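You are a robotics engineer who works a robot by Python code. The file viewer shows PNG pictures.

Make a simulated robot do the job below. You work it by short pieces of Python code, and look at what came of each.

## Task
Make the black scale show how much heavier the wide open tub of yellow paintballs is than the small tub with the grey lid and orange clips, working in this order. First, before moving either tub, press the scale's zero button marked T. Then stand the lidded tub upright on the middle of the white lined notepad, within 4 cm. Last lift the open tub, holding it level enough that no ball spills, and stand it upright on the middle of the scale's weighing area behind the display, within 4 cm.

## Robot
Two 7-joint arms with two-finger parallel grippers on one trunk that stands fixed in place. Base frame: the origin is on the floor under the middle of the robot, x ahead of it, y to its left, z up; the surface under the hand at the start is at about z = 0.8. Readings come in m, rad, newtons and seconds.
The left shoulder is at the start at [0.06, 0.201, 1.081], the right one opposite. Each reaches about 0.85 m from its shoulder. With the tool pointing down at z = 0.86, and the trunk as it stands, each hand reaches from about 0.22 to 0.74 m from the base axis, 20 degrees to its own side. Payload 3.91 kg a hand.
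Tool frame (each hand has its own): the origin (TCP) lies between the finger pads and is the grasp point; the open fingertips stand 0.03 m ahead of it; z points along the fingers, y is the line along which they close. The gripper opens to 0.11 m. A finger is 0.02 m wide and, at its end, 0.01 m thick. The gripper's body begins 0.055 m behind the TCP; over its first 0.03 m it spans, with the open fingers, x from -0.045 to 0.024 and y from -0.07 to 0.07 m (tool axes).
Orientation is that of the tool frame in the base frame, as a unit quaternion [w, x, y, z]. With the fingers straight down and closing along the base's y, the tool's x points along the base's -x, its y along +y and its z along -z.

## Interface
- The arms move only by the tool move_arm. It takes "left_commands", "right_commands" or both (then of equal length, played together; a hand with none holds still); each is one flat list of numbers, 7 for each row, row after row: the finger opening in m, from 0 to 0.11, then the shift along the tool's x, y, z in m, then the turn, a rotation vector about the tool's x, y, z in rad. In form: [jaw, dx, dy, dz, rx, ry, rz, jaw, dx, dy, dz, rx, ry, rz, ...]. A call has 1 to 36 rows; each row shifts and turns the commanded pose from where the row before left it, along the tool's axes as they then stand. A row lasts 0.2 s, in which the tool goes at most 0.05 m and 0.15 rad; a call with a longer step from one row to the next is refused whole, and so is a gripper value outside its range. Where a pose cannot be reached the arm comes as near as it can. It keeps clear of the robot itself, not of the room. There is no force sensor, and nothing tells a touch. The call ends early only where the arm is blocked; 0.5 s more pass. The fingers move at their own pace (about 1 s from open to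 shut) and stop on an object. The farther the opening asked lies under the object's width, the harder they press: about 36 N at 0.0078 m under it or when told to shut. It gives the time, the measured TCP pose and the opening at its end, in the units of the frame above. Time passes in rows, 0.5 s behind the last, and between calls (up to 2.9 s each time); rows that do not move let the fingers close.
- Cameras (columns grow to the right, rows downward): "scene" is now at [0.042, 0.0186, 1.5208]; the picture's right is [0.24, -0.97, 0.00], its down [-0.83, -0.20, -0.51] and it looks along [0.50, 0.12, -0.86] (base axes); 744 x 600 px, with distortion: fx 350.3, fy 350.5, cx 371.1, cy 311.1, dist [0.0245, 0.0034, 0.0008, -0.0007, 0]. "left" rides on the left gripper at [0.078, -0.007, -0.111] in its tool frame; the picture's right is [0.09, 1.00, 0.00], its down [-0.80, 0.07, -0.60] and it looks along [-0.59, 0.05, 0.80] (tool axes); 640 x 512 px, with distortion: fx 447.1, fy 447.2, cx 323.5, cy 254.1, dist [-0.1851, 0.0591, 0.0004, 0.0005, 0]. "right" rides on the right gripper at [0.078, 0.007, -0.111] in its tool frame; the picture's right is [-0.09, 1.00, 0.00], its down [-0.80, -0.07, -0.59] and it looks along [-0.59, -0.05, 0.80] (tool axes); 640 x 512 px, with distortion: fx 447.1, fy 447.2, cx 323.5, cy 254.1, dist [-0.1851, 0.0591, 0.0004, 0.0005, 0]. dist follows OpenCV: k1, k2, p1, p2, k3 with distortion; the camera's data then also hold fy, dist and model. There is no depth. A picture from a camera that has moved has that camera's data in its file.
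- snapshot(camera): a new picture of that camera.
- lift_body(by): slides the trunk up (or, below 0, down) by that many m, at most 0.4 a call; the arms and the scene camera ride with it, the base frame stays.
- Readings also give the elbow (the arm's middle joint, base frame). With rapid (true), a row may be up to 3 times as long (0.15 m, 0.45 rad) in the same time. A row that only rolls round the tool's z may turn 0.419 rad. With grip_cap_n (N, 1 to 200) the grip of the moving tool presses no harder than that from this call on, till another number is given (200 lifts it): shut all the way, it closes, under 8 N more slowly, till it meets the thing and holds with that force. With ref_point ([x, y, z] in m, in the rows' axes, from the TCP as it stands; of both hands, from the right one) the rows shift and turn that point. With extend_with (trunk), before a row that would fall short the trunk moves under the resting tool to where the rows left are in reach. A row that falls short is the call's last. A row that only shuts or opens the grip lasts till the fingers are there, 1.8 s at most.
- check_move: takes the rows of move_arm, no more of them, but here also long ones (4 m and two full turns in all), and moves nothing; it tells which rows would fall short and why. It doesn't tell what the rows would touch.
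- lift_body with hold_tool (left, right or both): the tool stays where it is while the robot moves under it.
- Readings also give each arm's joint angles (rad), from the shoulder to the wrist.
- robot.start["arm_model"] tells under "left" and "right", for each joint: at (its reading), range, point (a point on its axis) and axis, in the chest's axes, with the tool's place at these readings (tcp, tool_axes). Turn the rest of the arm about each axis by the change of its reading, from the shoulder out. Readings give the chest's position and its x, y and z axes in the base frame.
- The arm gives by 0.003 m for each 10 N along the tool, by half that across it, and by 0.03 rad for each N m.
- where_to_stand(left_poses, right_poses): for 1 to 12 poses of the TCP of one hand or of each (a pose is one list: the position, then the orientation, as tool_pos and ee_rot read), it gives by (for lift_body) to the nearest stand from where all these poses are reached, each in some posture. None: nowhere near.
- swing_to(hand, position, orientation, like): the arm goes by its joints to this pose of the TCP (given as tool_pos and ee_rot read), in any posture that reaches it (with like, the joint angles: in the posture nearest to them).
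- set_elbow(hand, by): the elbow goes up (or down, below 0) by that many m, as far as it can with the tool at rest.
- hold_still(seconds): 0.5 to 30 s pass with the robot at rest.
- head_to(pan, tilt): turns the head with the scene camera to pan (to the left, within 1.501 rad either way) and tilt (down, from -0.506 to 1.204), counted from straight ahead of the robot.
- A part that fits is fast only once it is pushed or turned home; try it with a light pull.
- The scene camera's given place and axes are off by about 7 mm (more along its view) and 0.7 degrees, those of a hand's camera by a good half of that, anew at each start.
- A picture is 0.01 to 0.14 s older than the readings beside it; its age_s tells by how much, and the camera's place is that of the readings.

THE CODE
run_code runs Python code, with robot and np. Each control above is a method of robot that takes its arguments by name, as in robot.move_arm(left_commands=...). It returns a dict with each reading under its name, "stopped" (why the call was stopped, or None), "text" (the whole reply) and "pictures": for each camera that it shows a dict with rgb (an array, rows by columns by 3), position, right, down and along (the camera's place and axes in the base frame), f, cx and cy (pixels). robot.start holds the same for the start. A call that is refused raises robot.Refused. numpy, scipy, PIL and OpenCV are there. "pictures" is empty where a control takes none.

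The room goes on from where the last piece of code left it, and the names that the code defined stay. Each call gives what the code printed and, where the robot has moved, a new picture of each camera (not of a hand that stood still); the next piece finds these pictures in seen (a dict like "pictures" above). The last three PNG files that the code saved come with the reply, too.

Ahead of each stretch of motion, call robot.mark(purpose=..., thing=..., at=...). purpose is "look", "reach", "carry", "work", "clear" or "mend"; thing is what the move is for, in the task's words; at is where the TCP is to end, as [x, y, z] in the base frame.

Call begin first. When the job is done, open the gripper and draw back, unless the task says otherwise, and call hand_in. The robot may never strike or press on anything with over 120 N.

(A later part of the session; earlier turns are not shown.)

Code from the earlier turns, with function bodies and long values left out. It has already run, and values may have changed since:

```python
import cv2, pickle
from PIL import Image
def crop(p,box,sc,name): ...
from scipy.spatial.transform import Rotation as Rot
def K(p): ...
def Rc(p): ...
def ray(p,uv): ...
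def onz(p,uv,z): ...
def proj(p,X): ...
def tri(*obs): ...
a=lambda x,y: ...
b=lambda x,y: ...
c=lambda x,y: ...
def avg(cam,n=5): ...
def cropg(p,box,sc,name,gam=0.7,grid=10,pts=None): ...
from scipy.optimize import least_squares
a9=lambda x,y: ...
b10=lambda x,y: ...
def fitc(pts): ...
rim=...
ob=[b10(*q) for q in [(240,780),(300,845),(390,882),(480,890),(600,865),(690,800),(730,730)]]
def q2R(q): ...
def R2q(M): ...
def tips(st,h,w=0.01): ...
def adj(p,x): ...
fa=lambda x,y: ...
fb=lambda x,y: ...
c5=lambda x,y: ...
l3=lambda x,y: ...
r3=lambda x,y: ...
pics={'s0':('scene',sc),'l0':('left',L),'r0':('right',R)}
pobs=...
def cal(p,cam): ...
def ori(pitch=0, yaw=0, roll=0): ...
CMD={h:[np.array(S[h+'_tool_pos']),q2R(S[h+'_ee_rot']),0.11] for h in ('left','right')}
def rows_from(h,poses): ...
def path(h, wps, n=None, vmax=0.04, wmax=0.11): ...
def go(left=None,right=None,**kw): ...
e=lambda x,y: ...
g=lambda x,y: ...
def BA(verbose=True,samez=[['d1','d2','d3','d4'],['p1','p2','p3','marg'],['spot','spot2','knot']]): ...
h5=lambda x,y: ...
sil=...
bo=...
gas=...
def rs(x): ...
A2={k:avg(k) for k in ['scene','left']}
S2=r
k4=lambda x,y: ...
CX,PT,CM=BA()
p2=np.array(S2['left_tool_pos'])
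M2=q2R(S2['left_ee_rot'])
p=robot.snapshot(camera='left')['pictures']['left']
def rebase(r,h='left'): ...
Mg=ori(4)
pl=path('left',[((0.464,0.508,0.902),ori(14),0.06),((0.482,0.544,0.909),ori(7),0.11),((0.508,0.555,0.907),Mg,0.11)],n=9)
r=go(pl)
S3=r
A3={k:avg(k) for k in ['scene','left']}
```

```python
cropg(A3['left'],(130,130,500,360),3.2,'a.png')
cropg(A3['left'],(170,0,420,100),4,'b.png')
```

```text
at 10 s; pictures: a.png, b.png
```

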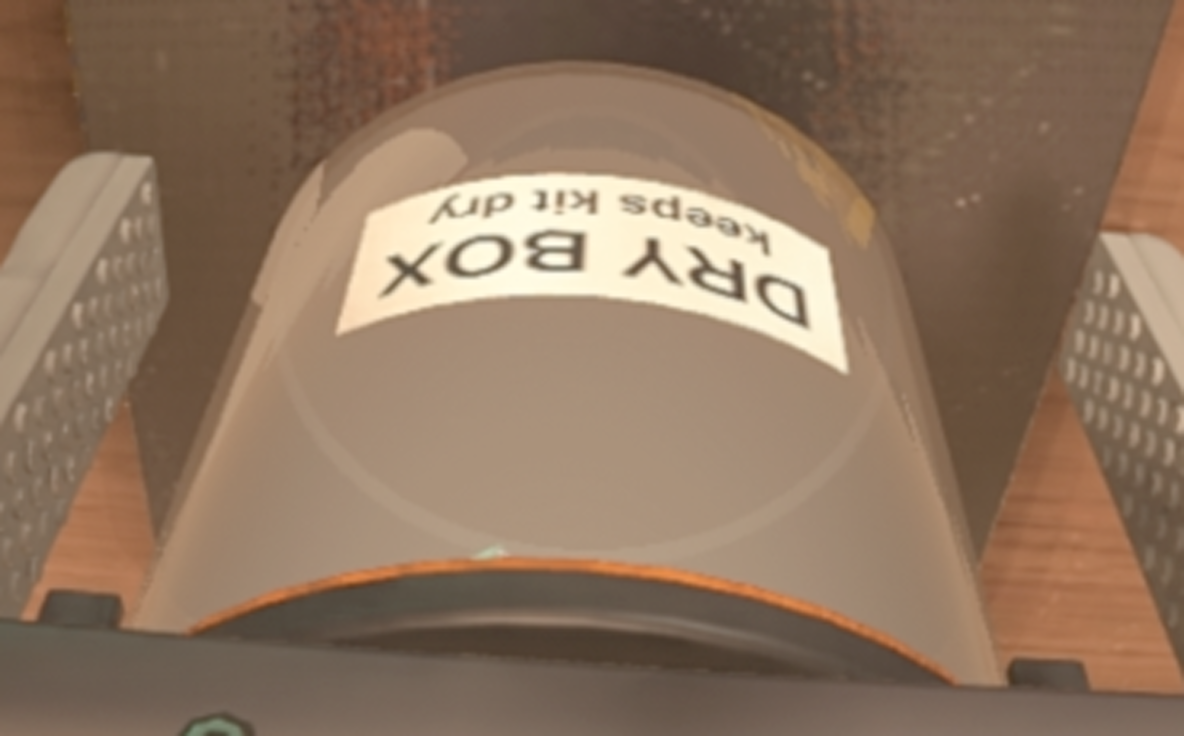

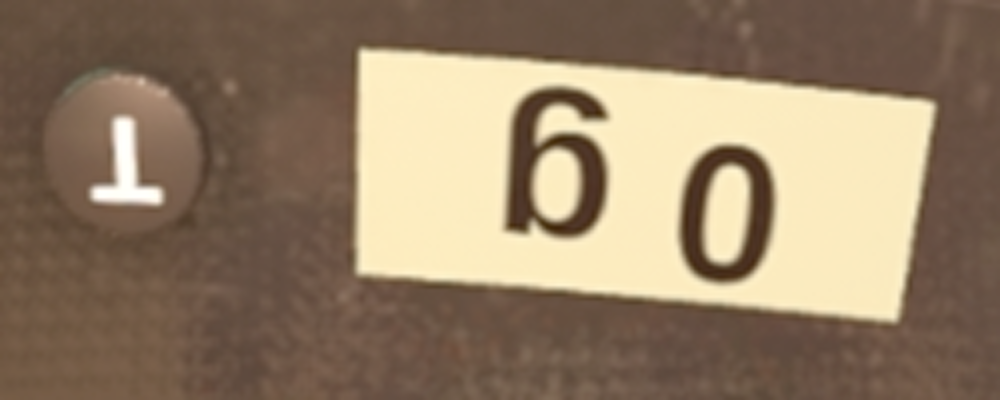

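```python
m3=lambda x,y:(130+x/3.2-.5,130+y/3.2-.5)
n4=lambda x,y:(170+x/4-.5,y/4-.5)
pics['l3']=('left',A3['left'])
for n,q in {'T':(126,160),'d1':(937,101),'d2':(899,324),'d3':(355,274),'d4':(359,47)}.items(): pobs[n].append(('l3',n4(*q)))
for n,q in {'lab1':(367,212),'lab2':(335,335),'lab3':(849,375),'lab4':(829,248),'h2':(1082,662)}.items(): pobs[n].append(('l3',m3(*q)))
pobs['h1']=[('l0',c5(189,810)),('l3',m3(49,590))]
CX,PT,CM=BA()
zs=PT['d1'][2]-0.0003
sil['l3']=[m3(*q) for q in [(262,258),(205,428),(160,552),(135,620),(900,275),(945,450),(980,580),(1003,675)]]
bo['l3']=[m3(*q) for q in [(315,168),(380,115),(470,75),(580,61),(690,78),(780,118),(850,185)]]
gas['l3']=[m3(*q) for q in [(200,629),(300,589),(420,568),(540,563),(680,577),(820,614),(940,673)]]
s=least_squares(rs,[.57,.555,.055,.057,.925]);print(s.x,np.round(s.fun*1000,1))
# true tool pose in the fitted frame
def toolfit(k,st,h='left'):
    c0=cal(pics[k][1],h);c1=CM[k];D=Rc(c1)@np.linalg.inv(Rc(c0))
    return c1['position']+D@(np.array(st[h+'_tool_pos'])-c0['position']),D@q2R(st[h+'_ee_rot'])
pt,Mt=toolfit('l3',S3);print(pt,Rot.from_matrix(Mt@Mg.T).as_rotvec())
for nm,X in [('top',[s.x[0],s.x[1],s.x[4]]),('mid',[s.x[0],s.x[1],.88]),('h1',PT['h1']),('h2',PT['h2'])]: print(nm,Mt.T@(np.array(X)-pt))
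```

```text
cost 25.932467420535087 112
[[-0.001   0.0013  0.007  -0.0025  0.0009 -0.0029]
 [ 0.0006 -0.0016 -0.0086 -0.0014 -0.0012 -0.0038]
 [-0.0004 -0.0008  0.0069 -0.001   0.0029  0.0036]] [0.0258 0.0097] [0.0015 0.0002]
T [0.4673 0.4992 0.8215] [0.0008 0.0004 0.0014]
d1 [0.4545 0.5847 0.8187] [0.0007 0.0006 0.0014]
d2 [0.4793 0.5849 0.8189] [0.0008 0.0006 0.0014]
d3 [0.4792 0.5239 0.8187] [0.0008 0.0005 0.0014]
d4 [0.4547 0.5238 0.8186] [0.0007 0.0005 0.0014]
lab1 [0.5218 0.5234 0.8584] [0.001  0.0005 0.0015]
lab2 [0.5221 0.5237 0.8846] [0.0011 0.0005 0.0017]
p1 [0.6794 0.1073 0.8077] [0.002  0.0011 0.0021]
p2 [ 0.679  -0.1044  0.8077] [0.0019 0.0011 0.0021]
p3 [ 0.4037 -0.1035  0.8076] [0.001  0.0009 0.002 ]
tc [ 0.3988 -0.1502  0.7982] [0.001  0.001  0.0021]
kn1 [0.3918 0.325  0.6579] [0.0029 0.0021 0.0084]
kn2 [0.3891 0.5984 0.6683] [0.0038 0.0047 0.0125]
kn3 [0.3834 0.8579 0.6815] [0.0064 0.0179 0.0218]
lab3 [0.5218 0.5854 0.8847] [0.0012 0.0007 0.0017]
h2 [0.5542 0.6215 0.9002] [0.0019 0.0011 0.002 ]
g1 [0.5174 0.5318 0.8764] [0.0022 0.0007 0.0023]
spot [0.6969 0.7196 0.8012] [0.0024 0.0017 0.0021]
spot2 [0.5017 0.4547 0.8011] [0.0014 0.0006 0.0021]
knot [ 0.4427 -0.1413  0.8012] [0.0014 0.0014 0.0021]
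marg [ 0.4042 -0.0757  0.8077] [0.001  0.0009 0.002 ]
lab4 [0.5215 0.5854 0.8584] [0.0009 0.0006 0.0015]
h1 [0.5549 0.4876 0.8999] [0.0013 0.0007 0.0017]
[0.5727 0.555  0.0556 0.0591 0.9267] [ 0.4  0.1 -0.6  0.1  0.2  0.5  0.7  0.  -0.4 -0.8 -0.6  1.  -0.3  1.9
  0.  -0.5 -0.6  0.6 -0.1 -0.2 -0.5 -0.1  0.1 -0.2 -0.3 -1.  -1.1 -0.6
 -1.  -0.8 -0.5 -0.5 -0.6 -0.   1.9 -0.2 -0.1  0.6 -0.4 -0.   0.6  0.2
 -0.  -0.2 -0.2 -0.1 -0.3  0.4  0.7  0.7  0.9  1.   0.9 -0.8 -0.6 -0.5
 -0.3 -0.2  0.2  0.2  0.3  0.2  0.1  0.1  0.   0.1]
[0.5074 0.5568 0.9059] [-0.0059  0.0042 -0.0021]
top [-0.0665 -0.0019 -0.0165]
mid [-0.0634 -0.0016  0.0301]
h1 [-0.0472 -0.0691  0.0095]
h2 [-0.0462  0.0648  0.0084]
at 10 s; pictures: none, as the robot has not moved
```

```python
rebase(S3)
p3,M3=CMD['left'][0].copy(),CMD['left'][1].copy()
gp=p3+np.array([0.0352,-0.0018,0.0])
robot.mark(purpose='reach',thing='the small tub with the grey lid and orange clips',at=list(map(float,gp)))
pl=[(p3+np.array([dx,dy,0]),M3,0.11) for dx,dy in [(0.007,-0.001),(0.018,-0.0018),(0.028,-0.0018),(0.0335,-0.0018),(0.0352,-0.0018),(0.0352,-0.0018)]]+[(gp,M3,0.099)]*2
r=go(pl,grip_cap_n=14);S4=r
A4={k:avg(k) for k in ['scene','left']}
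cropg(A4['scene'],(130,160,280,290),7,'a.png')
```

```text
left pos [0.5442, 0.5541, 0.9064] err [ 0.0014 -0.0009  0.0005] roterr [ 0.0119 -0.002   0.0024] gap 0.1091 joints [0.508, 0.89, -0.213, 0.894, -0.087, 1.103, -0.606]
stopped None clock 12.1 chest [0.0005, 0.0013, 1.0813]
at 12 s; pictures: scene, left, a.png
```

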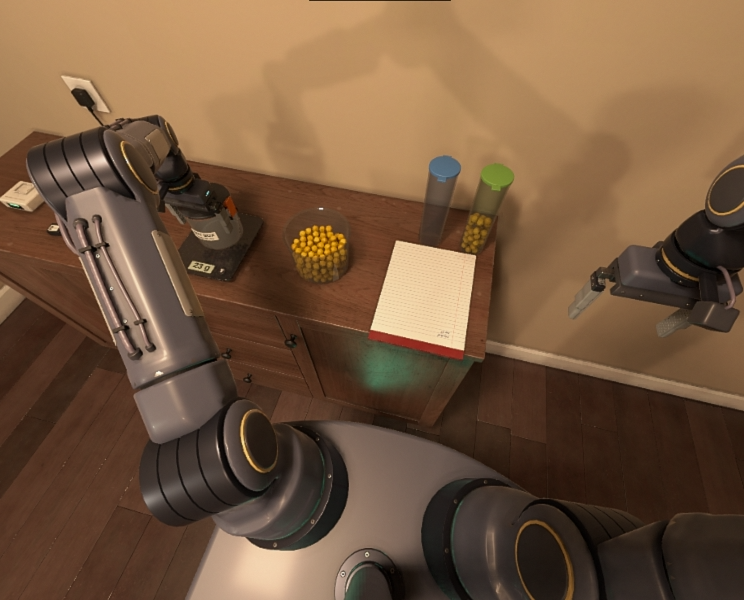

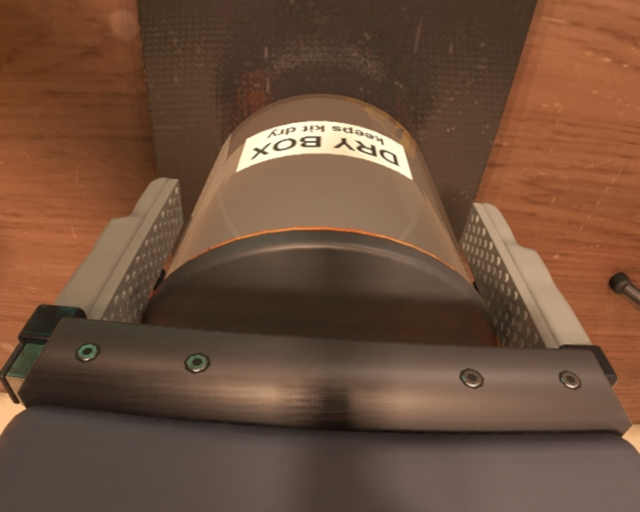

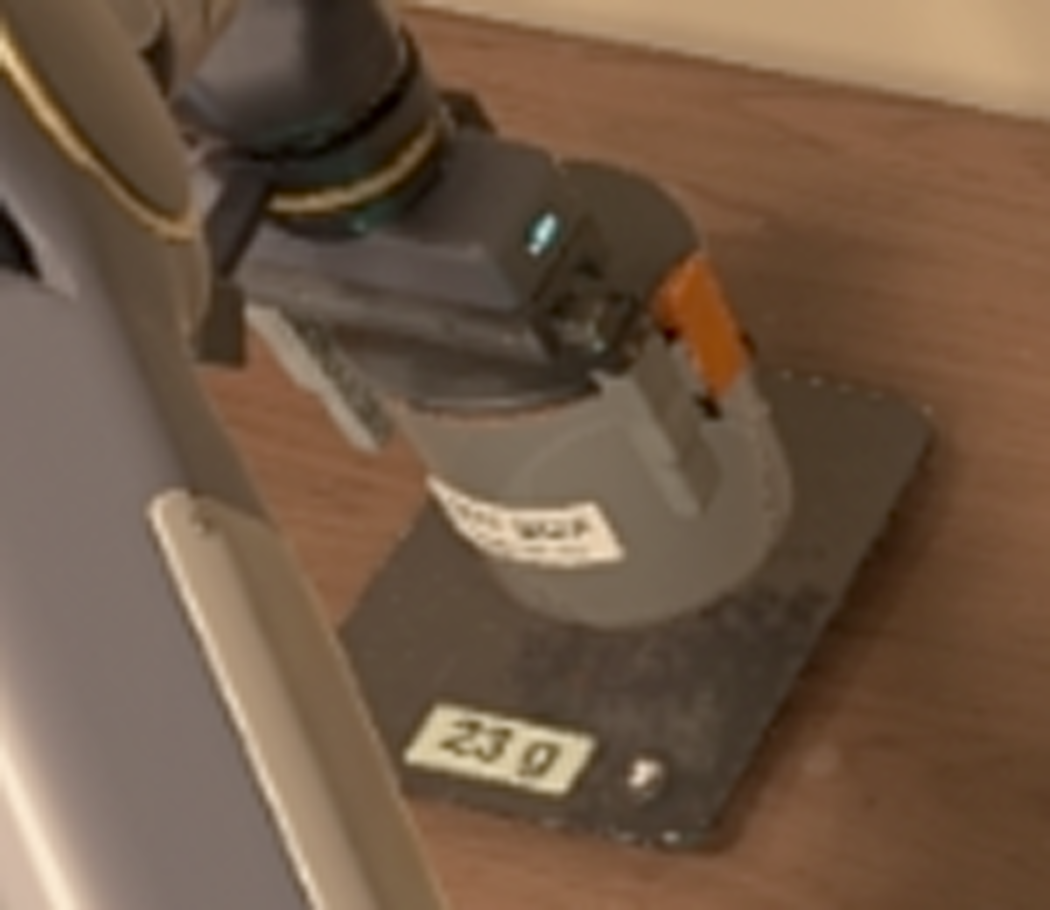

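```python
LAB=np.array([PT[k] for k in ['lab1','lab2','lab3','lab4']]);TC=np.array([0.5727,0.555,0.8185])
def labcorners(p,seed):
    im=cv2.resize(p['rgb'],None,fx=4,fy=4,interpolation=cv2.INTER_CUBIC);gr=cv2.cvtColor(im,cv2.COLOR_RGB2GRAY)
    x0,y0,x1,y1=[4*v for v in seed];sub=gr[y0:y1,x0:x1]
    th=(np.percentile(sub,30)+np.percentile(sub,95))/2
    m=cv2.morphologyEx((sub>th).astype(np.uint8),cv2.MORPH_CLOSE,np.ones((5,5)))
    cs,_=cv2.findContours(m,cv2.RETR_EXTERNAL,cv2.CHAIN_APPROX_NONE);cn=max(cs,key=cv2.contourArea)[:,0].astype(float)
    out=[cn[np.argmax(cn@np.array(d))] for d in [(-1,-1.0),(-1,1),(1,1),(1,-0.9)]]
    return (np.array(out)+[x0,y0]+.5)/4-.5
def tubpose(p,st,seed):
    uv=labcorners(p,seed);cm=cal(p,'left')
    def f(x): return np.r_[(proj(cm,(LAB-TC)@Rot.from_rotvec(x[3:]).as_matrix().T+x[:3])-uv).ravel(),x[3:]*2]
    s=least_squares(f,np.r_[np.array(st['left_tool_pos'])+[.03,0,-.087],0,0,0]);x=s.x
    M=q2R(st['left_ee_rot']);print('uv',uv.ravel().round(1),'base',x[:3],'rot deg',np.degrees(x[3:]),'res',np.abs(s.fun[:8]).max().round(2),'in tool',M.T@(x[:3]-st['left_tool_pos']));return x
tubpose(A3['left'],S3,(220,170,410,255))
tubpose(A4['left'],S4,(220,110,430,190))
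r=robot.hold_still(seconds=0.8);print(r['left_finger_gap'],r['left_tool_pos'])
p=avg('left');tubpose(p,r,(220,110,430,190))
cropg(p,(120,80,530,360),2.8,'a.png')
```

```text
uv [245.1 196.4 235.1 232.9 393.6 245.6 387.9 207.6] base [0.5752 0.5556 0.8177] rot deg [ 0.512  -1.1532  0.1858] res 0.15 in tool [-0.0617 -0.0005  0.0925]
uv [246.9 138.1 235.6 170.9 411.9 178.9 402.4 145.9] base [0.5828 0.5565 0.8182] rot deg [ 0.7622 -1.2158  2.3155] res 0.18 in tool [-0.0325  0.0018  0.0906]
0.1087 [0.5442, 0.554, 0.9064]
uv [246.4 138.6 235.6 171.1 411.6 179.1 402.6 146.1] base [0.5829 0.5565 0.8186] rot deg [ 0.7721 -1.3405  2.3734] res 0.21 in tool [-0.0326  0.0019  0.0903]
at 13 s; pictures: scene, a.png
```

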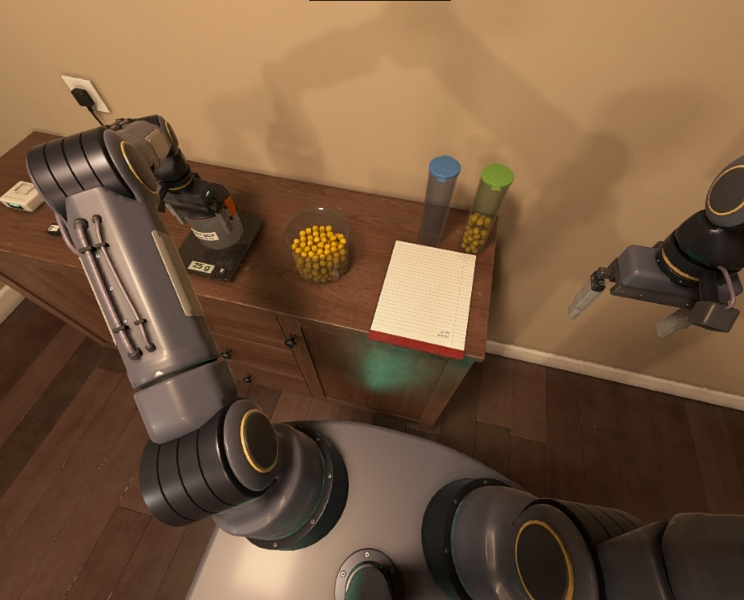

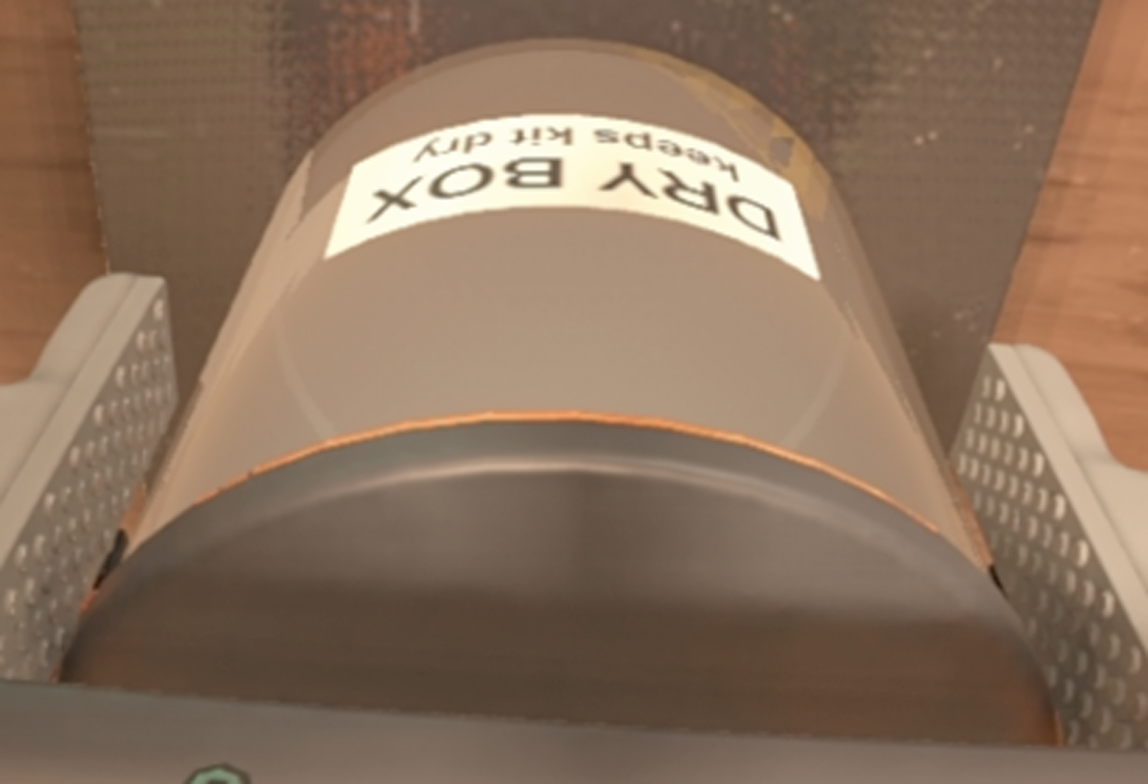

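```python
p4,M4=CMD['left'][0].copy(),CMD['left'][1].copy()
robot.mark(purpose='carry',thing='the small tub with the grey lid and orange clips',at=list(map(float,p4+[0,0,0.035])))
pl=[(p4+np.array([0,0,dz]),M4,0.099) for dz in (0.003,0.010,0.020,0.030,0.035)]
r=go(pl);S5=r
A5={k:avg(k) for k in ['scene','left']}
tubpose(A5['left'],r,(220,100,430,195))
cropg(A5['scene'],(130,150,280,290),7,'a.png')
```

```text
left pos [0.5438, 0.5547, 0.9421] err [ 0.001  -0.0003  0.0012] roterr [0.008  0.002  0.0003] gap 0.1085 joints [0.49, 0.845, -0.215, 0.869, -0.093, 1.178, -0.602]
stopped None clock 14.4 chest [0.0006, 0.0013, 1.0813]
uv [245.4 127.1 234.6 165.1 415.1 174.4 406.1 135.6] base [0.5725 0.5554 0.8505] rot deg [0.3887 4.0069 1.9292] res 0.13 in tool [-0.0228  0.0006  0.0932]
at 14 s; pictures: scene, left, a.png
```

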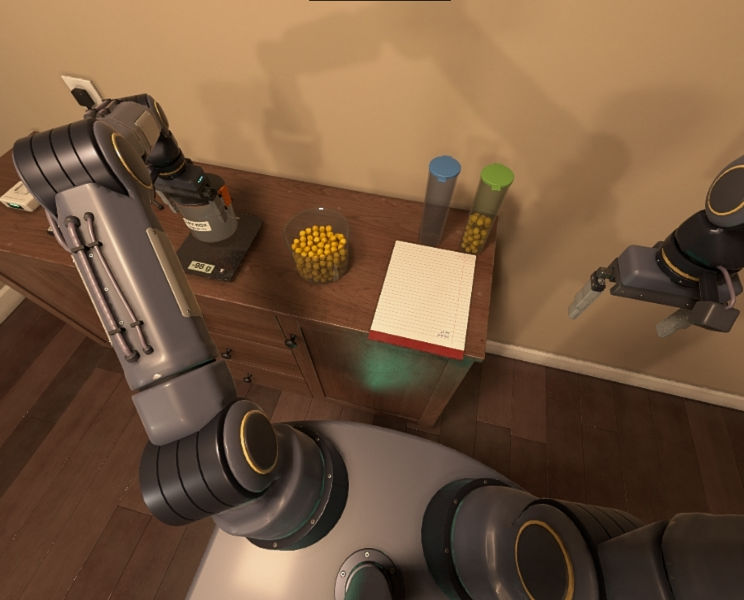

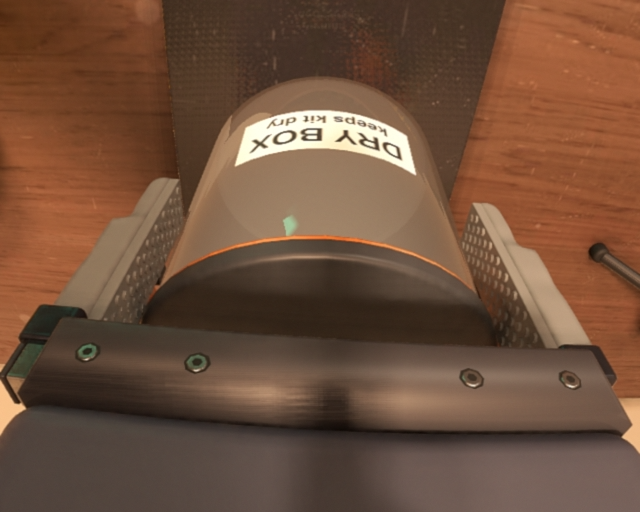

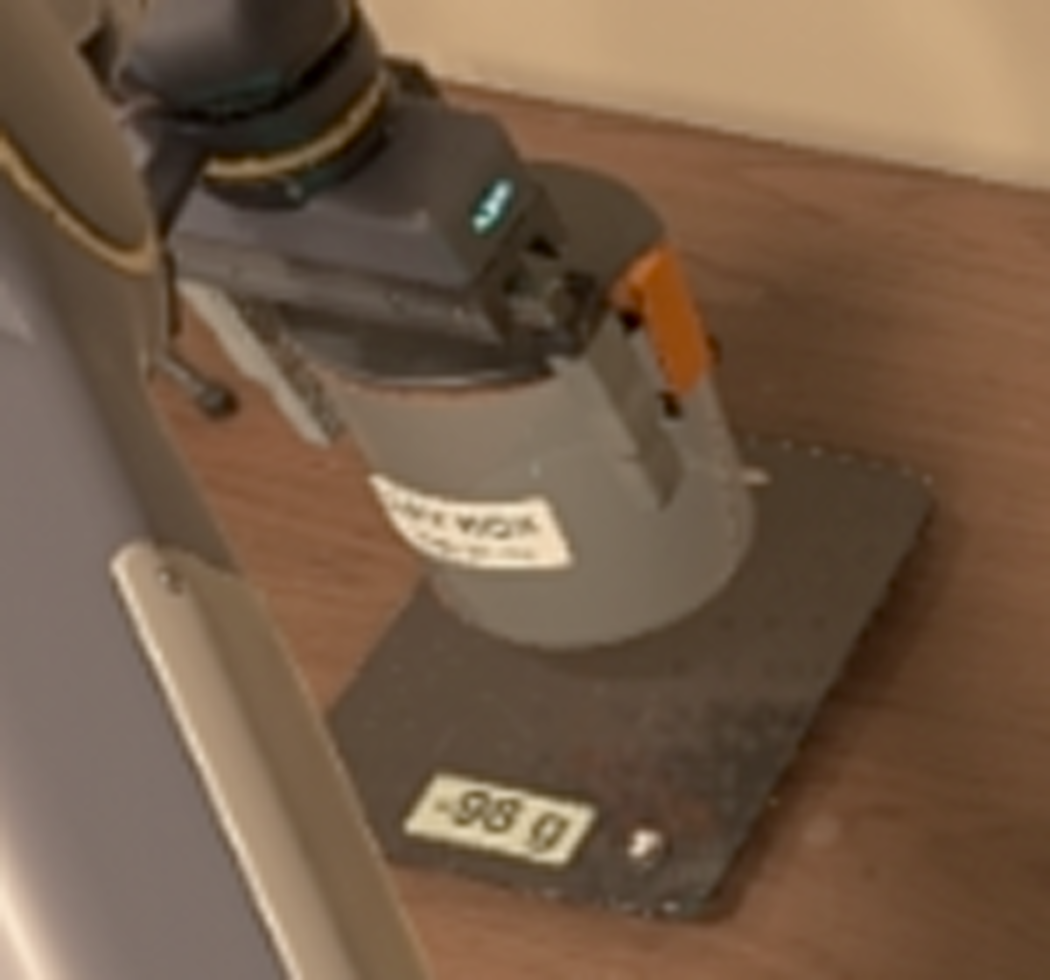

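```python
Mc=Rot.from_euler('y',-5,degrees=True).as_matrix()@M4
pl=path('left',[((0.540,0.535,1.00),Rot.from_euler('y',-2,degrees=True).as_matrix()@M4,.099),((0.528,0.44,1.048),Mc,.099),((0.512,0.28,1.058),Mc,.099),((0.502,0.12,1.046),Mc,.099),((0.498,0.022,0.99),Mc,.099),((0.497,0.002,0.92),Mc,.099)],vmax=0.036)
print(len(pl));print(np.array([p_[0] for p_ in pl]))
ck=robot.check_move(left_commands=rows_from('left',pl))['text'];print(ck)
r=robot.hold_still(seconds=0.5);print(r['left_finger_gap'],r['clock'])
x=tubpose(avg('left'),r,(220,100,430,195))
if 'every row' in ck and abs(np.degrees(x[4])-4.0)<0.8 and abs(x[2]-0.8505)<0.0015:
    robot.mark(purpose='carry',thing='the small tub with the grey lid and orange clips',at=[0.497,0.002,0.92])
    r=go(pl);S6=r
    A6={k:avg(k) for k in ['scene','left','right']}
    tubpose(A6['left'],r,(228,105,422,185))
```

```text
24
[[0.5426 0.5538 0.9499]
 [0.5418 0.5481 0.9731]
 [0.5402 0.5362 0.9983]
 [0.5376 0.5168 1.0173]
 [0.5339 0.4882 1.0336]
 [0.5299 0.4564 1.0448]
 [0.5265 0.4266 1.0496]
 [0.5232 0.3966 1.0526]
 [0.5199 0.3657 1.055 ]
 [0.5167 0.3344 1.0568]
 [0.5139 0.3031 1.0578]
 [0.5114 0.2721 1.058 ]
 [0.5091 0.2408 1.0572]
 [0.507  0.2093 1.0555]
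 [0.5051 0.178  1.053 ]
 [0.5034 0.1474 1.0497]
 [0.5019 0.1181 1.0457]
 [0.5006 0.0873 1.0368]
 [0.4994 0.0565 1.0213]
 [0.4984 0.0316 1.002 ]
 [0.4978 0.0169 0.9804]
 [0.4973 0.0069 0.9528]
 [0.4971 0.0026 0.9291]
 [0.497  0.002  0.92  ]]
every row is in reach
0.1085 14.9
uv [245.4 127.1 234.6 165.1 415.4 174.1 405.9 135.4] base [0.5725 0.5552 0.8503] rot deg [0.1864 3.961  1.9188] res 0.04 in tool [-0.0228  0.0001  0.0932]
left pos [0.5, 0.0011, 0.9176] err [ 0.003  -0.0009 -0.0024] roterr [ 0.0077 -0.0028  0.0029] gap 0.1085 joints [-0.574, 0.89, -0.166, 1.593, -0.393, 0.719, 0.745]
stopped None clock 20.8 chest [0.0026, 0.0, 1.0816]
uv [318.1 111.4 335.9 147.4 415.4 174.4 405.9 135.1] base [ 0.5506 -0.0129  0.754 ] rot deg [-20.8     13.2105 -27.5607] res 2.63 in tool [-0.0245 -0.0144  0.1695]
at 21 s; pictures: scene, left
```

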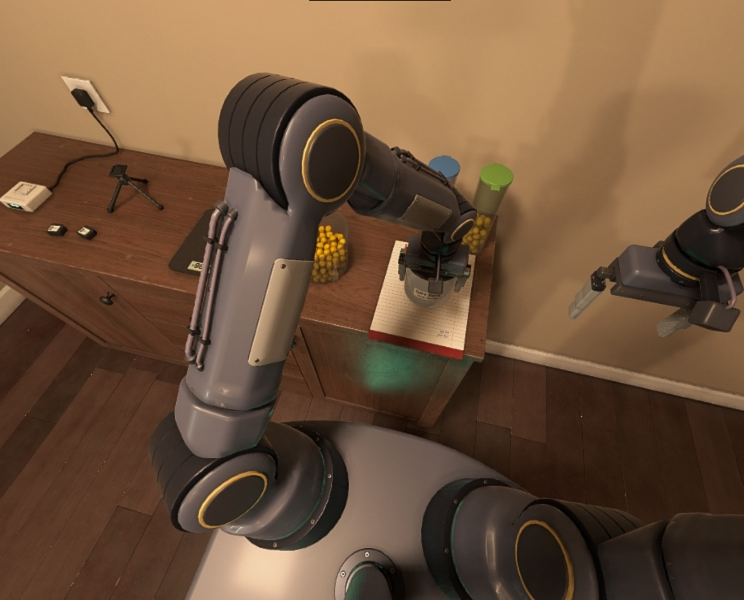

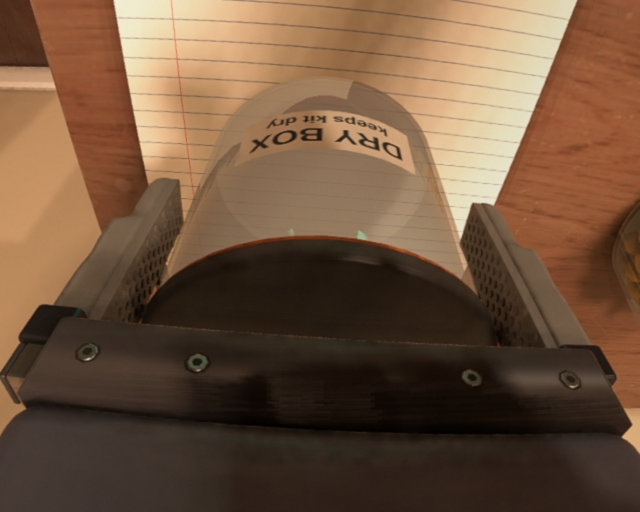

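```python
p=A6['left'];cm=cal(p,'left');gr=cv2.cvtColor(p['rgb'],cv2.COLOR_RGB2GRAY).astype(float)
gs=cv2.GaussianBlur(gr,(0,0),0.8);gx=np.gradient(gs,axis=1)
def edge(v,u0,sg):
    u=np.arange(u0-8,u0+9);w=sg*gx[v,u];i=np.argmax(w);dd=(w[i-1]-w[i+1])/(2*(w[i-1]-2*w[i]+w[i+1]));return (u[i]+dd,v)
eL=[edge(v,int(113+v*33/175),1) for v in range(8,170,16)];eR=[edge(v,int(577-v*81/205),-1) for v in range(8,190,16)]
for z in (0.80,0.8077,0.815):
    yl=np.array([onz(cm,q,z) for q in eL]);yr=np.array([onz(cm,q,z) for q in eR]);print(z,np.median(yl[:,1]),np.median(yr[:,1]),np.median(yr[:,1])-np.median(yl[:,1]))
print([onz(CM['s0'],q,0.8077) for q in [fb(235,406),fb(957,541),b(532,796),b(156,714)]])
M=q2R(S6['left_ee_rot']);print('base',np.array(S6['left_tool_pos'])+M@np.array([-0.0205,0.0,0.0932]),'pitch',np.degrees(np.arcsin(M[0,2])))
```

```text
0.8 -0.1064783461796144 0.1128391914669161 0.2193175376465305
0.8077 -0.10301621223422557 0.1086166529408526 0.21163286517507818
0.815 -0.09973392940288289 0.10461346706549368 0.20434739646837657
[array([0.6801, 0.1076, 0.8077]), array([ 0.6799, -0.1042,  0.8077]), array([ 0.382 , -0.1027,  0.8077]), array([0.3806, 0.107 , 0.8077])]
base [0.5347 0.0013 0.8287] pitch 8.94680389932369
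at 21 s; pictures: none, as the robot has not moved
```

```python
p6,M6=CMD['left'][0].copy(),CMD['left'][1].copy()
robot.mark(purpose='carry',thing='the small tub with the grey lid and orange clips',at=[0.499,0.001,0.8955])
pl=[(p6+np.array([-0.001,0,-dz]),M6,0.099) for dz in (0.005,0.012,0.018,0.021,0.0222)]
r=go(pl);S7=r
A7={k:avg(k) for k in ['scene','left']}
# open tub fit
o4=lambda x,y:(x/4-.5,90+y/4-.5)
ra=lambda x,y:(440+x/4-.5,60+y/4-.5)
lb=lambda x,y:(40+x/4-.5,150+y/4-.5)
orim={'s0':rim,'l1':[o4(*q) for q in [(268,785),(320,828),(360,875),(380,915)]],'r0':[ra(*q) for q in [(610,535),(660,480),(720,432),(790,392)]]}
obot={'s0':ob,'l1':[o4(*q) for q in [(50,68),(150,88),(280,145),(400,235),(470,320),(493,380)]],'r0':[ra(*q) for q in [(345,400),(400,305),(490,225),(580,178),(680,167),(770,195)]]}
osil={'l1':[o4(*q) for q in [(485,470),(450,610),(410,770)]],'l0':[lb(*q) for q in [(700,470),(680,580),(662,700)]]}
zt=0.8005
def ro(x):
    cx,cy,rb,rt,zg=x;r=[]
    for k in osil:
        for uv in osil[k]:
            o,d=ray(CM[k],uv);t=((cx-o[0])*d[0]+(cy-o[1])*d[1])/(d[0]**2+d[1]**2);X=o+t*d
            r.append(np.hypot(X[0]-cx,X[1]-cy)-(rb+(rt-rb)*(X[2]-zt)/(zg-zt)))
    for k in obot:
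        for uv in obot[k]: X=onz(CM[k],uv,zt);r.append((np.hypot(X[0]-cx,X[1]-cy)-rb)*.6)
    for k in orim:
        for uv in orim[k]: X=onz(CM[k],uv,zg);r.append((np.hypot(X[0]-cx,X[1]-cy)-rt)*.6)
    return np.array(r)
s=least_squares(ro,[.57,.277,.068,.078,.915]);print(s.x,np.round(s.fun*1000,1))
for q in [(213,462),(275,385),(403,330),(540,332),(655,410),(682,463),(660,515)]:
    o,d=ray(CM['s0'],b10(*q))
    print(q,[(z,onz(CM['s0'],b10(*q),z)[:2].round(3),round(float(np.linalg.norm(onz(CM['s0'],b10(*q),z)[:2]-s.x[:2])),3)) for z in (0.86,0.87,0.88)])
```

```text
left pos [0.4985, 0.0016, 0.8967] err [ 0.0025 -0.0004 -0.0011] roterr [ 0.0097 -0.0028  0.003 ] gap 0.1084 joints [-0.572, 0.93, -0.178, 1.606, -0.401, 0.665, 0.761]
stopped None clock 22.3 chest [0.0024, 0.0, 1.0816]
[0.5639 0.2735 0.0646 0.0774 0.9181] [ 1.6  0.6 -1.   1.9  0.5 -0.   1.5  1.1  0.2 -0.1  0.5  0.4  0.2 -2.
 -2.8 -3.4 -3.1 -1.4 -0.2 -0.7 -0.6 -0.3  0.9  1.5  2.2 -0.3  0.5  0.5
 -0.1  0.2  0.3 -1.2 -1.2 -0.7  0.3  0.9  0.9  0.  -0.2 -0.6 -0.6 -0.7
 -0.5  0.1  0.7  0.8  0.5]
(213, 462) [(0.86, array([0.57 , 0.338]), 0.065), (0.87, array([0.562, 0.333]), 0.06), (0.88, array([0.554, 0.328]), 0.056)]
(275, 385) [(0.86, array([0.598, 0.332]), 0.067), (0.87, array([0.589, 0.327]), 0.059), (0.88, array([0.581, 0.322]), 0.052)]
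(403, 330) [(0.86, array([0.623, 0.307]), 0.068), (0.87, array([0.614, 0.302]), 0.058), (0.88, array([0.605, 0.298]), 0.048)]
(540, 332) [(0.86, array([0.631, 0.273]), 0.067), (0.87, array([0.622, 0.269]), 0.058), (0.88, array([0.613, 0.266]), 0.05)]
(655, 410) [(0.86, array([0.613, 0.238]), 0.06), (0.87, array([0.604, 0.235]), 0.056), (0.88, array([0.595, 0.231]), 0.053)]
(682, 463) [(0.86, array([0.598, 0.227]), 0.058), (0.87, array([0.589, 0.223]), 0.056), (0.88, array([0.581, 0.22 ]), 0.056)]
(660, 515) [(0.86, array([0.58 , 0.227]), 0.049), (0.87, array([0.572, 0.224]), 0.05), (0.88, array([0.564, 0.221]), 0.053)]
at 22 s; pictures: scene, left
```

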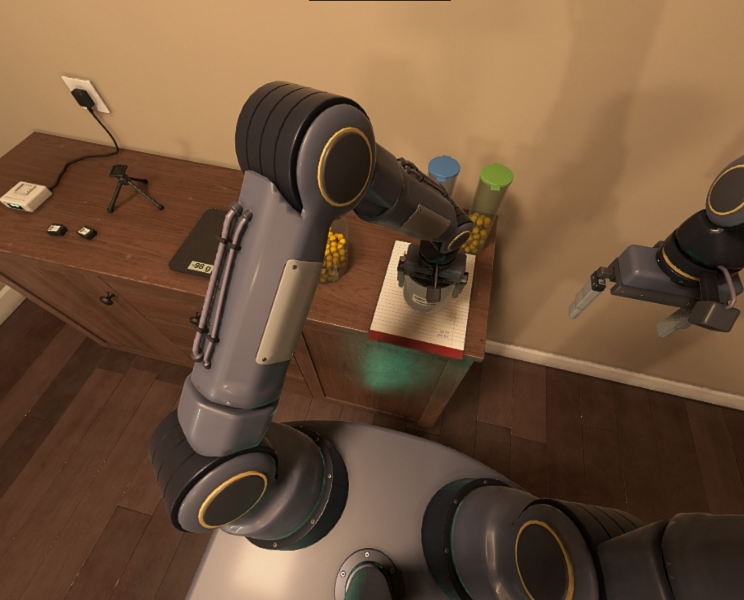

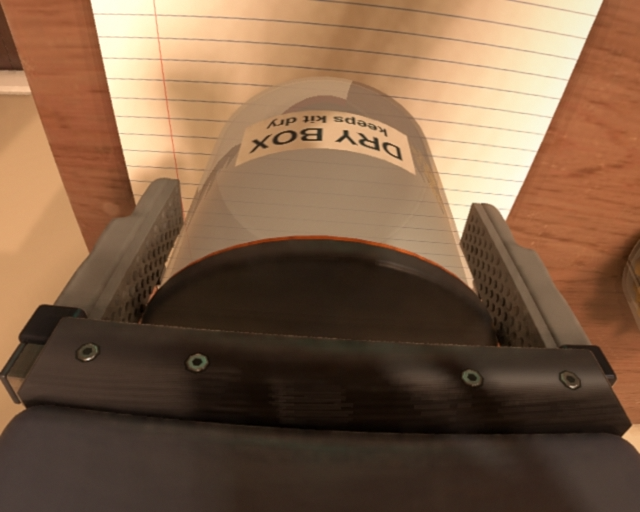

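```python
CMD['left'][1]=Rot.from_rotvec([0.009,-0.0015,0.002]).as_matrix()@CMD['left'][1];CMD['left'][0]=CMD['left'][0]+[0.002,-0.0005,-0.001]
p7,M7=CMD['left'][0].copy(),CMD['left'][1].copy()
Mo=ori(0,0,6)
robot.mark(purpose='clear',thing='the small tub with the grey lid and orange clips',at=[0.478,0.001,0.90])
pl=[(p7+[0,0,-0.0012],M7,0.099),(p7+[0,0,-0.0012],M7,0.11),(p7+[0,0,-0.0012],M7,0.11),(p7+[-0.004,0,-0.001],M7,0.11),(p7+[-0.012,0,0],M7,0.11),(p7+[-0.02,0,0.004],M7,0.11)]
r=go(pl)
pA=robot.snapshot(camera='left')['pictures']['left'];Image.fromarray(pA['rgb']).save('a.png')
if r['left_finger_gap']>0.109 and not r['stopped']:
    robot.mark(purpose='reach',thing='the wide open tub of yellow paintballs',at=[0.56,0.191,0.972])
    pl=path('left',[((0.471,0.006,0.945),ori(7),.11),((0.478,0.04,0.985),ori(5,0,1),.105),((0.52,0.13,0.995),ori(2,0,4),.06),((0.56,0.191,0.972),Mo,.04)])
    print(len(pl));r=go(pl);S8=r
    A8={k:avg(k) for k in ['scene','left']}
```

```text
left pos [0.4773, 0.001, 0.899] err [-0.0007 -0.0005 -0.0018] roterr [ 0.0007 -0.0014  0.001 ] gap 0.1098 joints [-0.609, 0.895, -0.192, 1.682, -0.407, 0.634, 0.794]
stopped None clock 23.9 chest [0.0023, 0.0, 1.0816]
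10
left pos [0.561, 0.1913, 0.9698] err [ 0.001   0.0003 -0.0022] roterr [-0.0047 -0.0019 -0.0021] gap 0.0739 joints [-0.237, 0.782, -0.192, 1.351, -0.358, 1.089, 0.274]
stopped None clock 26.5 chest [0.0027, 0.0005, 1.0816]
at 28 s; pictures: scene, left, a.png
```

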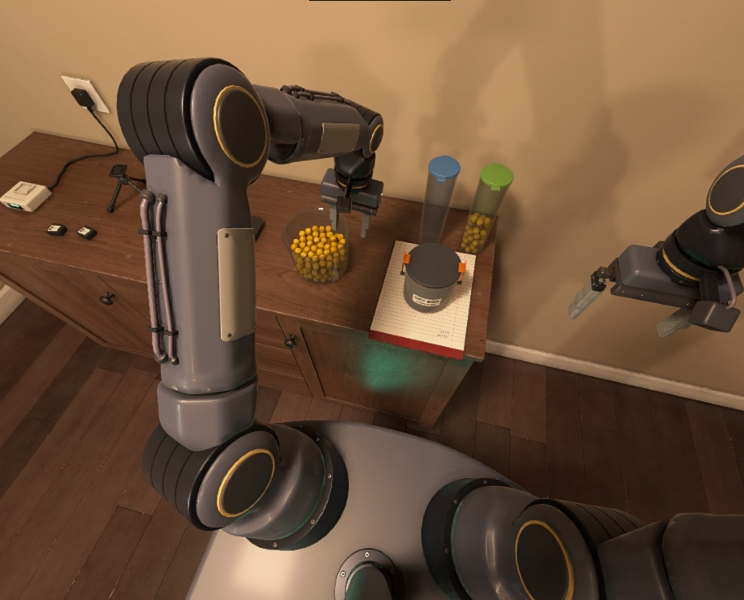

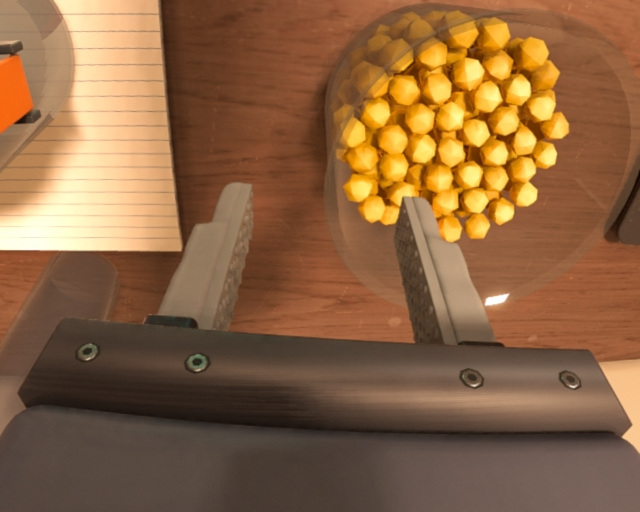

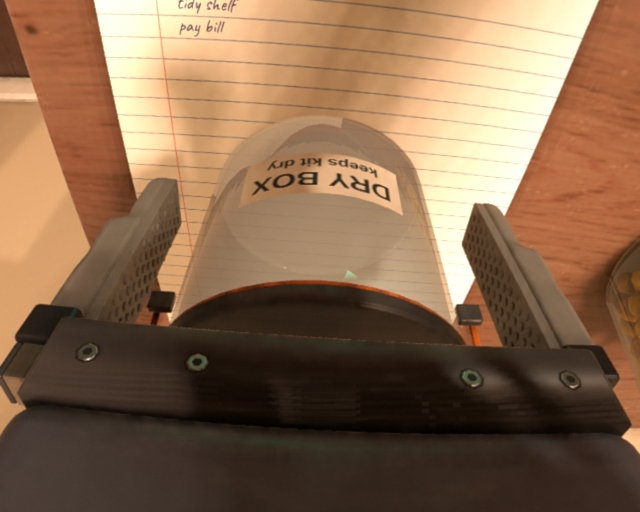

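```python
A8={k:avg(k) for k in ['scene','left']}
print(A8['left']['position'])
cropg(A8['left'],(310,0,640,330),3.3,'a.png',gam=0.8)
cropg(A8['scene'],(275,195,365,295),10,'b.png')
```

```text
[0.4826 0.1727 1.0793]
at 28 s; pictures: a.png, b.png
```

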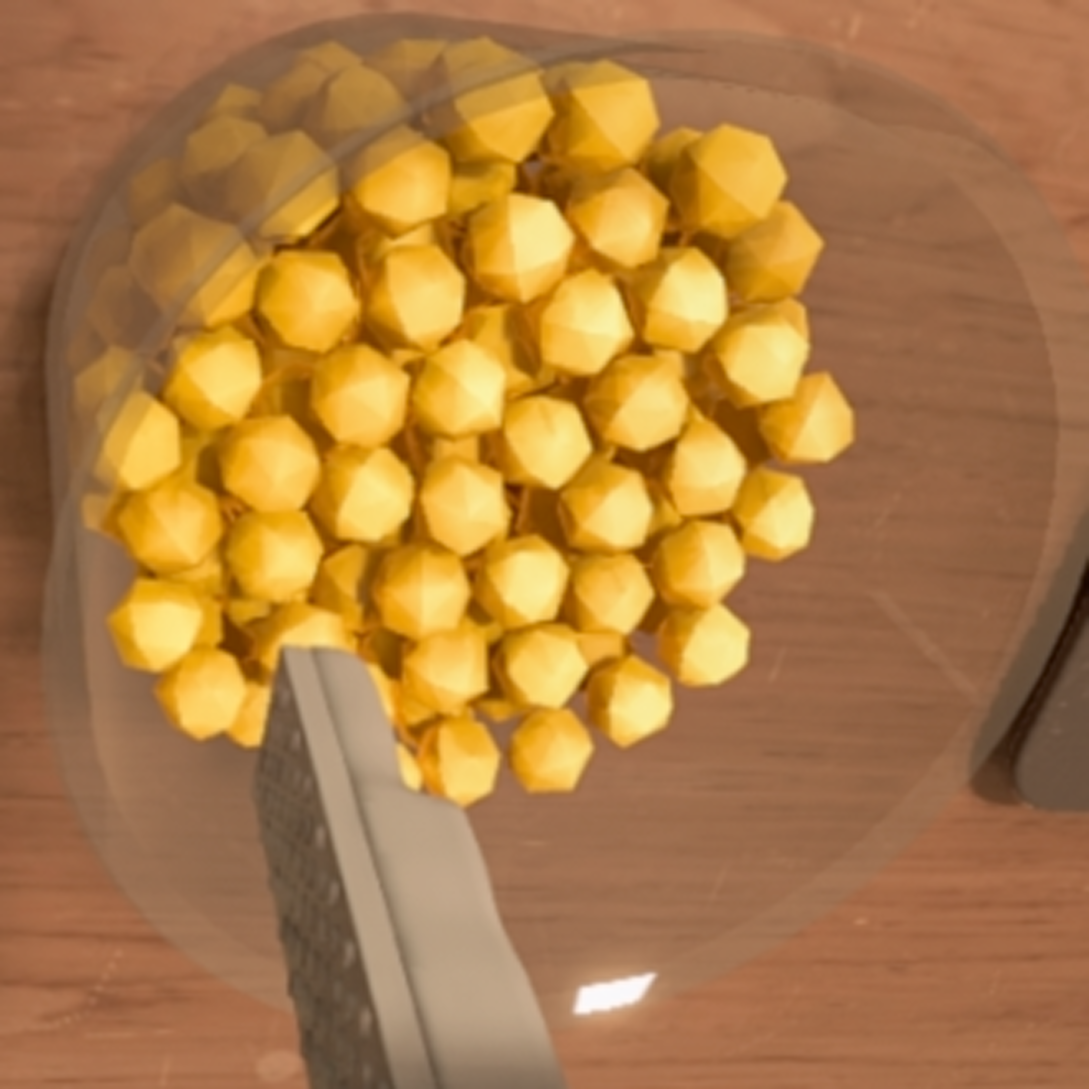

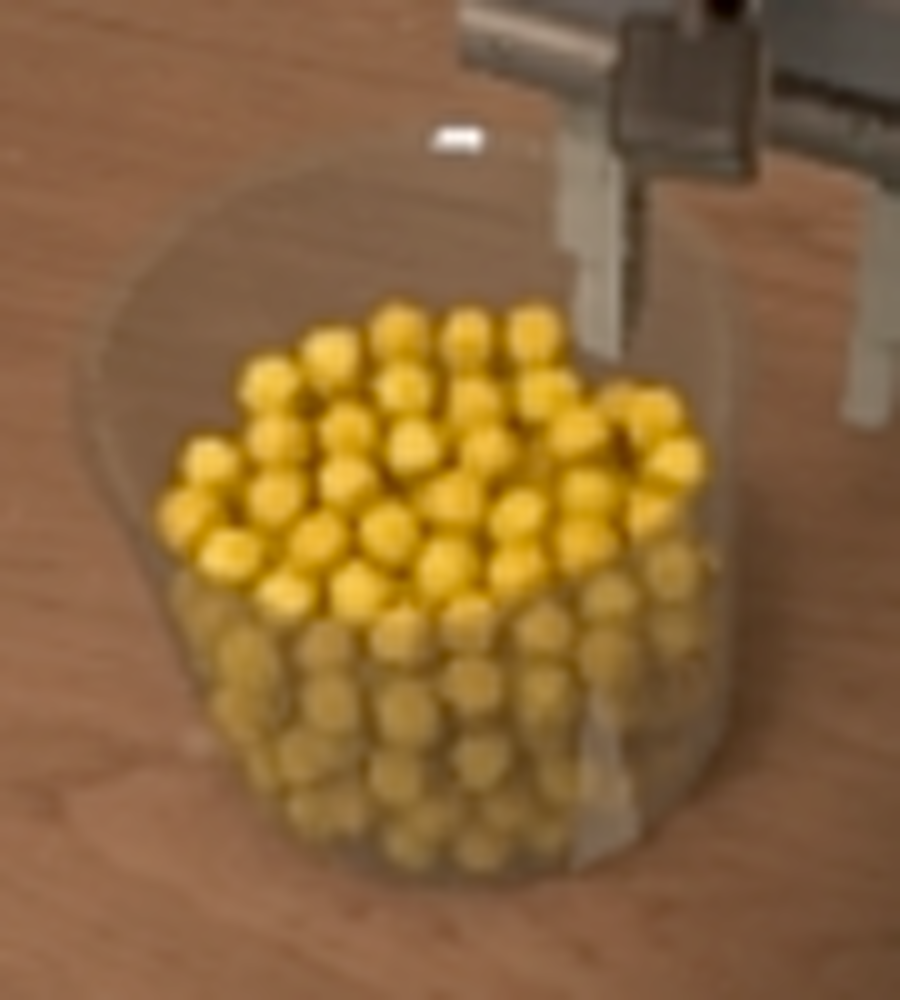

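```python
t3=lambda x,y:(310+x/3.3-.5,y/3.3-.5)
CM['l8']=cal(A8['left'],'left');CM['s8']=cal(A8['scene'],'scene')
orim['l8']=[t3(*q) for q in [(42,620),(62,740),(130,895),(250,995),(620,1012),(800,935),(930,825),(1060,235),(960,110),(820,45),(680,30),(520,55),(380,110),(240,212),(140,335),(75,470)]]
obot['l8']=[t3(*q) for q in [(48,350),(75,235),(150,125),(270,42),(400,13)]]
s=least_squares(ro,[.57,.277,.068,.078,.915],loss='soft_l1',f_scale=0.001);print(s.x,np.round(s.fun*1000,1))
for z in (0.91,0.915,0.92,0.925): print(z,fitc([onz(CM['l8'],q,z) for q in orim['l8']])[:2],fitc([onz(CM['s0'],q,z) for q in rim])[:2])
print('inner',fitc([onz(CM['l8'],t3(*q),s.x[4]) for q in [(85,650),(110,780),(200,900),(620,985),(780,915),(900,810),(1020,620),(1057,430),(1020,260),(930,150),(800,95),(660,75)]])[:2])
for sq,lq in [((682,463),(157,622)),((655,410),(203,693)),((660,515),(170,522)),((540,332),(460,760)),((403,330),(630,700)),((475,335),(550,750)),((335,355),(703,645)),((275,385),(773,513)),((213,462),(757,355)),((678,572),(138,442)),((592,490),(272,553))]:
    print(tri((CM['s0'],b10(*sq)),(CM['l8'],t3(*lq))))
# lidded tub on pad
cropg(A8['scene'],(360,230,490,365),7,'a.png',pts=[((0,255,0),proj(CM['s8'],[[0.534+0.0556*np.cos(t),0.001+0.0556*np.sin(t),0.8077] for t in np.linspace(0,6.28,30)])),((0,255,255),proj(CM['s8'],[[0.534+0.059*np.cos(t),0.001+0.059*np.sin(t),0.921] for t in np.linspace(0,6.28,30)]))])
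```

```text
[0.5633 0.2738 0.0644 0.0776 0.9189] [ 1.7  0.6 -1.   1.8  0.3 -0.3  1.3  0.8 -0.  -0.2  0.5  0.6  0.6 -2.2
 -3.1 -3.7 -3.3 -1.5 -0.1 -0.4 -0.5 -0.4  0.8  1.3  1.9  0.1 -0.5 -0.9
 -0.8 -0.2 -0.9 -0.1 -0.1 -0.6 -0.1  0.1 -1.2 -1.  -0.5  0.5  1.   0.9
 -0.2 -0.6 -0.2 -0.3 -0.5 -0.4  0.4  0.9  0.9  0.6 -0.1 -0.9 -0.3  0.4
  0.7  1.6  1.1 -0.2  0.1 -0.1 -0.2 -0.1  0.2  0.4  0.2 -0.1]
0.91 (array([0.5685, 0.2801]), np.float64(0.0823)) (array([0.5704, 0.2774]), np.float64(0.0784))
0.915 (array([0.5659, 0.277 ]), np.float64(0.08)) (array([0.566 , 0.2753]), np.float64(0.0778))
0.92 (array([0.5632, 0.2739]), np.float64(0.0776)) (array([0.5617, 0.2731]), np.float64(0.0771))
0.925 (array([0.5606, 0.2709]), np.float64(0.0753)) (array([0.5573, 0.271 ]), np.float64(0.0765))
inner (array([0.5632, 0.2738]), np.float64(0.0714))
(array([0.5962, 0.2254, 0.862 ]), [0.0006, 0.0006])
(array([0.6088, 0.2354, 0.8646]), [0.0009, 0.0009])
(array([0.5749, 0.2242, 0.8668]), [0.0008, 0.0008])
(array([0.5841, 0.2554, 0.9166]), [0.0044, 0.0044])
(array([0.5773, 0.2847, 0.9131]), [0.0013, 0.0013])
(array([0.5834, 0.271 , 0.9132]), [0.0047, 0.0047])
(array([0.573 , 0.3008, 0.9041]), [0.0004, 0.0004])
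(array([0.5497, 0.3032, 0.9124]), [0.0038, 0.0038])
(array([0.5342, 0.3106, 0.8955]), [0.0097, 0.0097])
(array([0.564 , 0.2177, 0.8605]), [0.0, 0.0])
(array([0.5819, 0.2438, 0.8624]), [0.0008, 0.0008])
at 28 s; pictures: a.png
```

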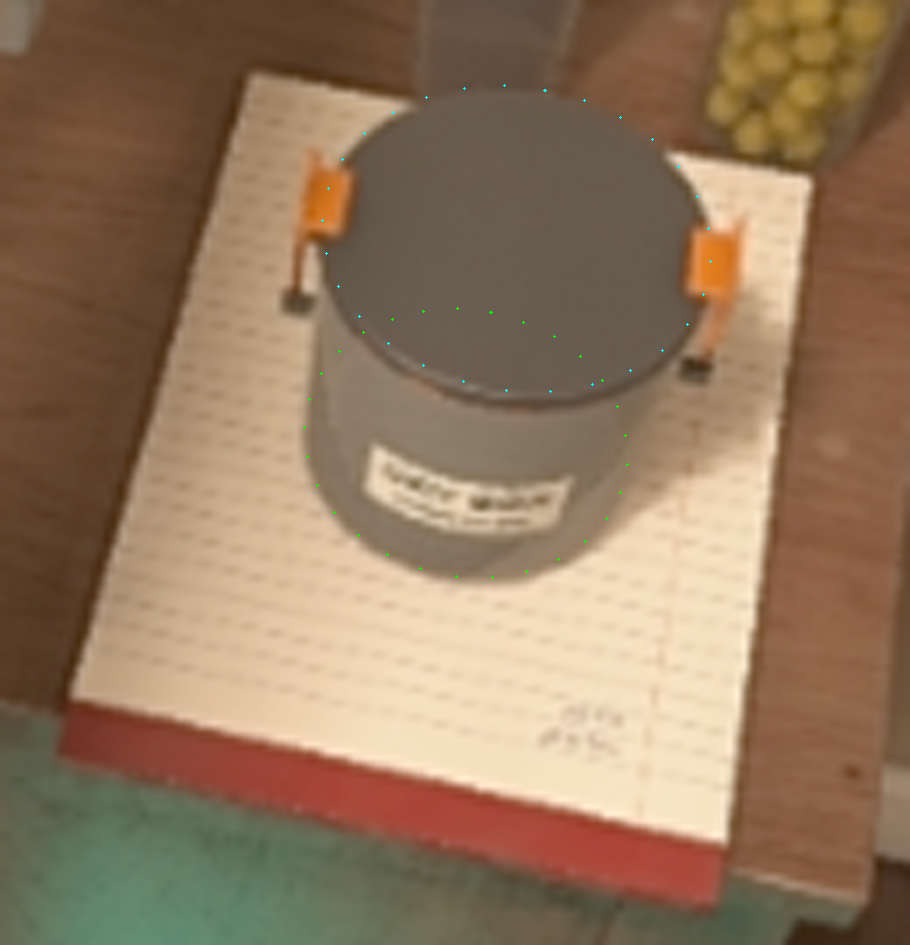

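```python
CMD['left'][0]=CMD['left'][0]+[0.0005,0,-0.002]
gp=np.array([0.5633,0.1998,0.909])
robot.mark(purpose='reach',thing='the wide open tub of yellow paintballs',at=list(map(float,gp)))
pl=path('left',[((0.563,0.1965,0.94),Mo,.034),(gp,Mo,.028)],n=5)+[(gp,Mo,0.028),(gp,Mo,0.0),(gp,Mo,0.0)]
r=go(pl,grip_cap_n=200);S9=r
A9={k:avg(k) for k in ['scene','left']}
cropg(A9['scene'],(275,185,385,295),8,'a.png')
```

```text
left pos [0.5623, 0.2006, 0.9094] err [-0.001   0.0008  0.0004] roterr [-0.0007 -0.0081  0.0016] gap 0.0075 joints [-0.192, 0.873, -0.206, 1.386, -0.37, 0.944, 0.283]
stopped None clock 30.4 chest [0.0024, -0.0001, 1.0818]
at 30 s; pictures: scene, left, a.png
```

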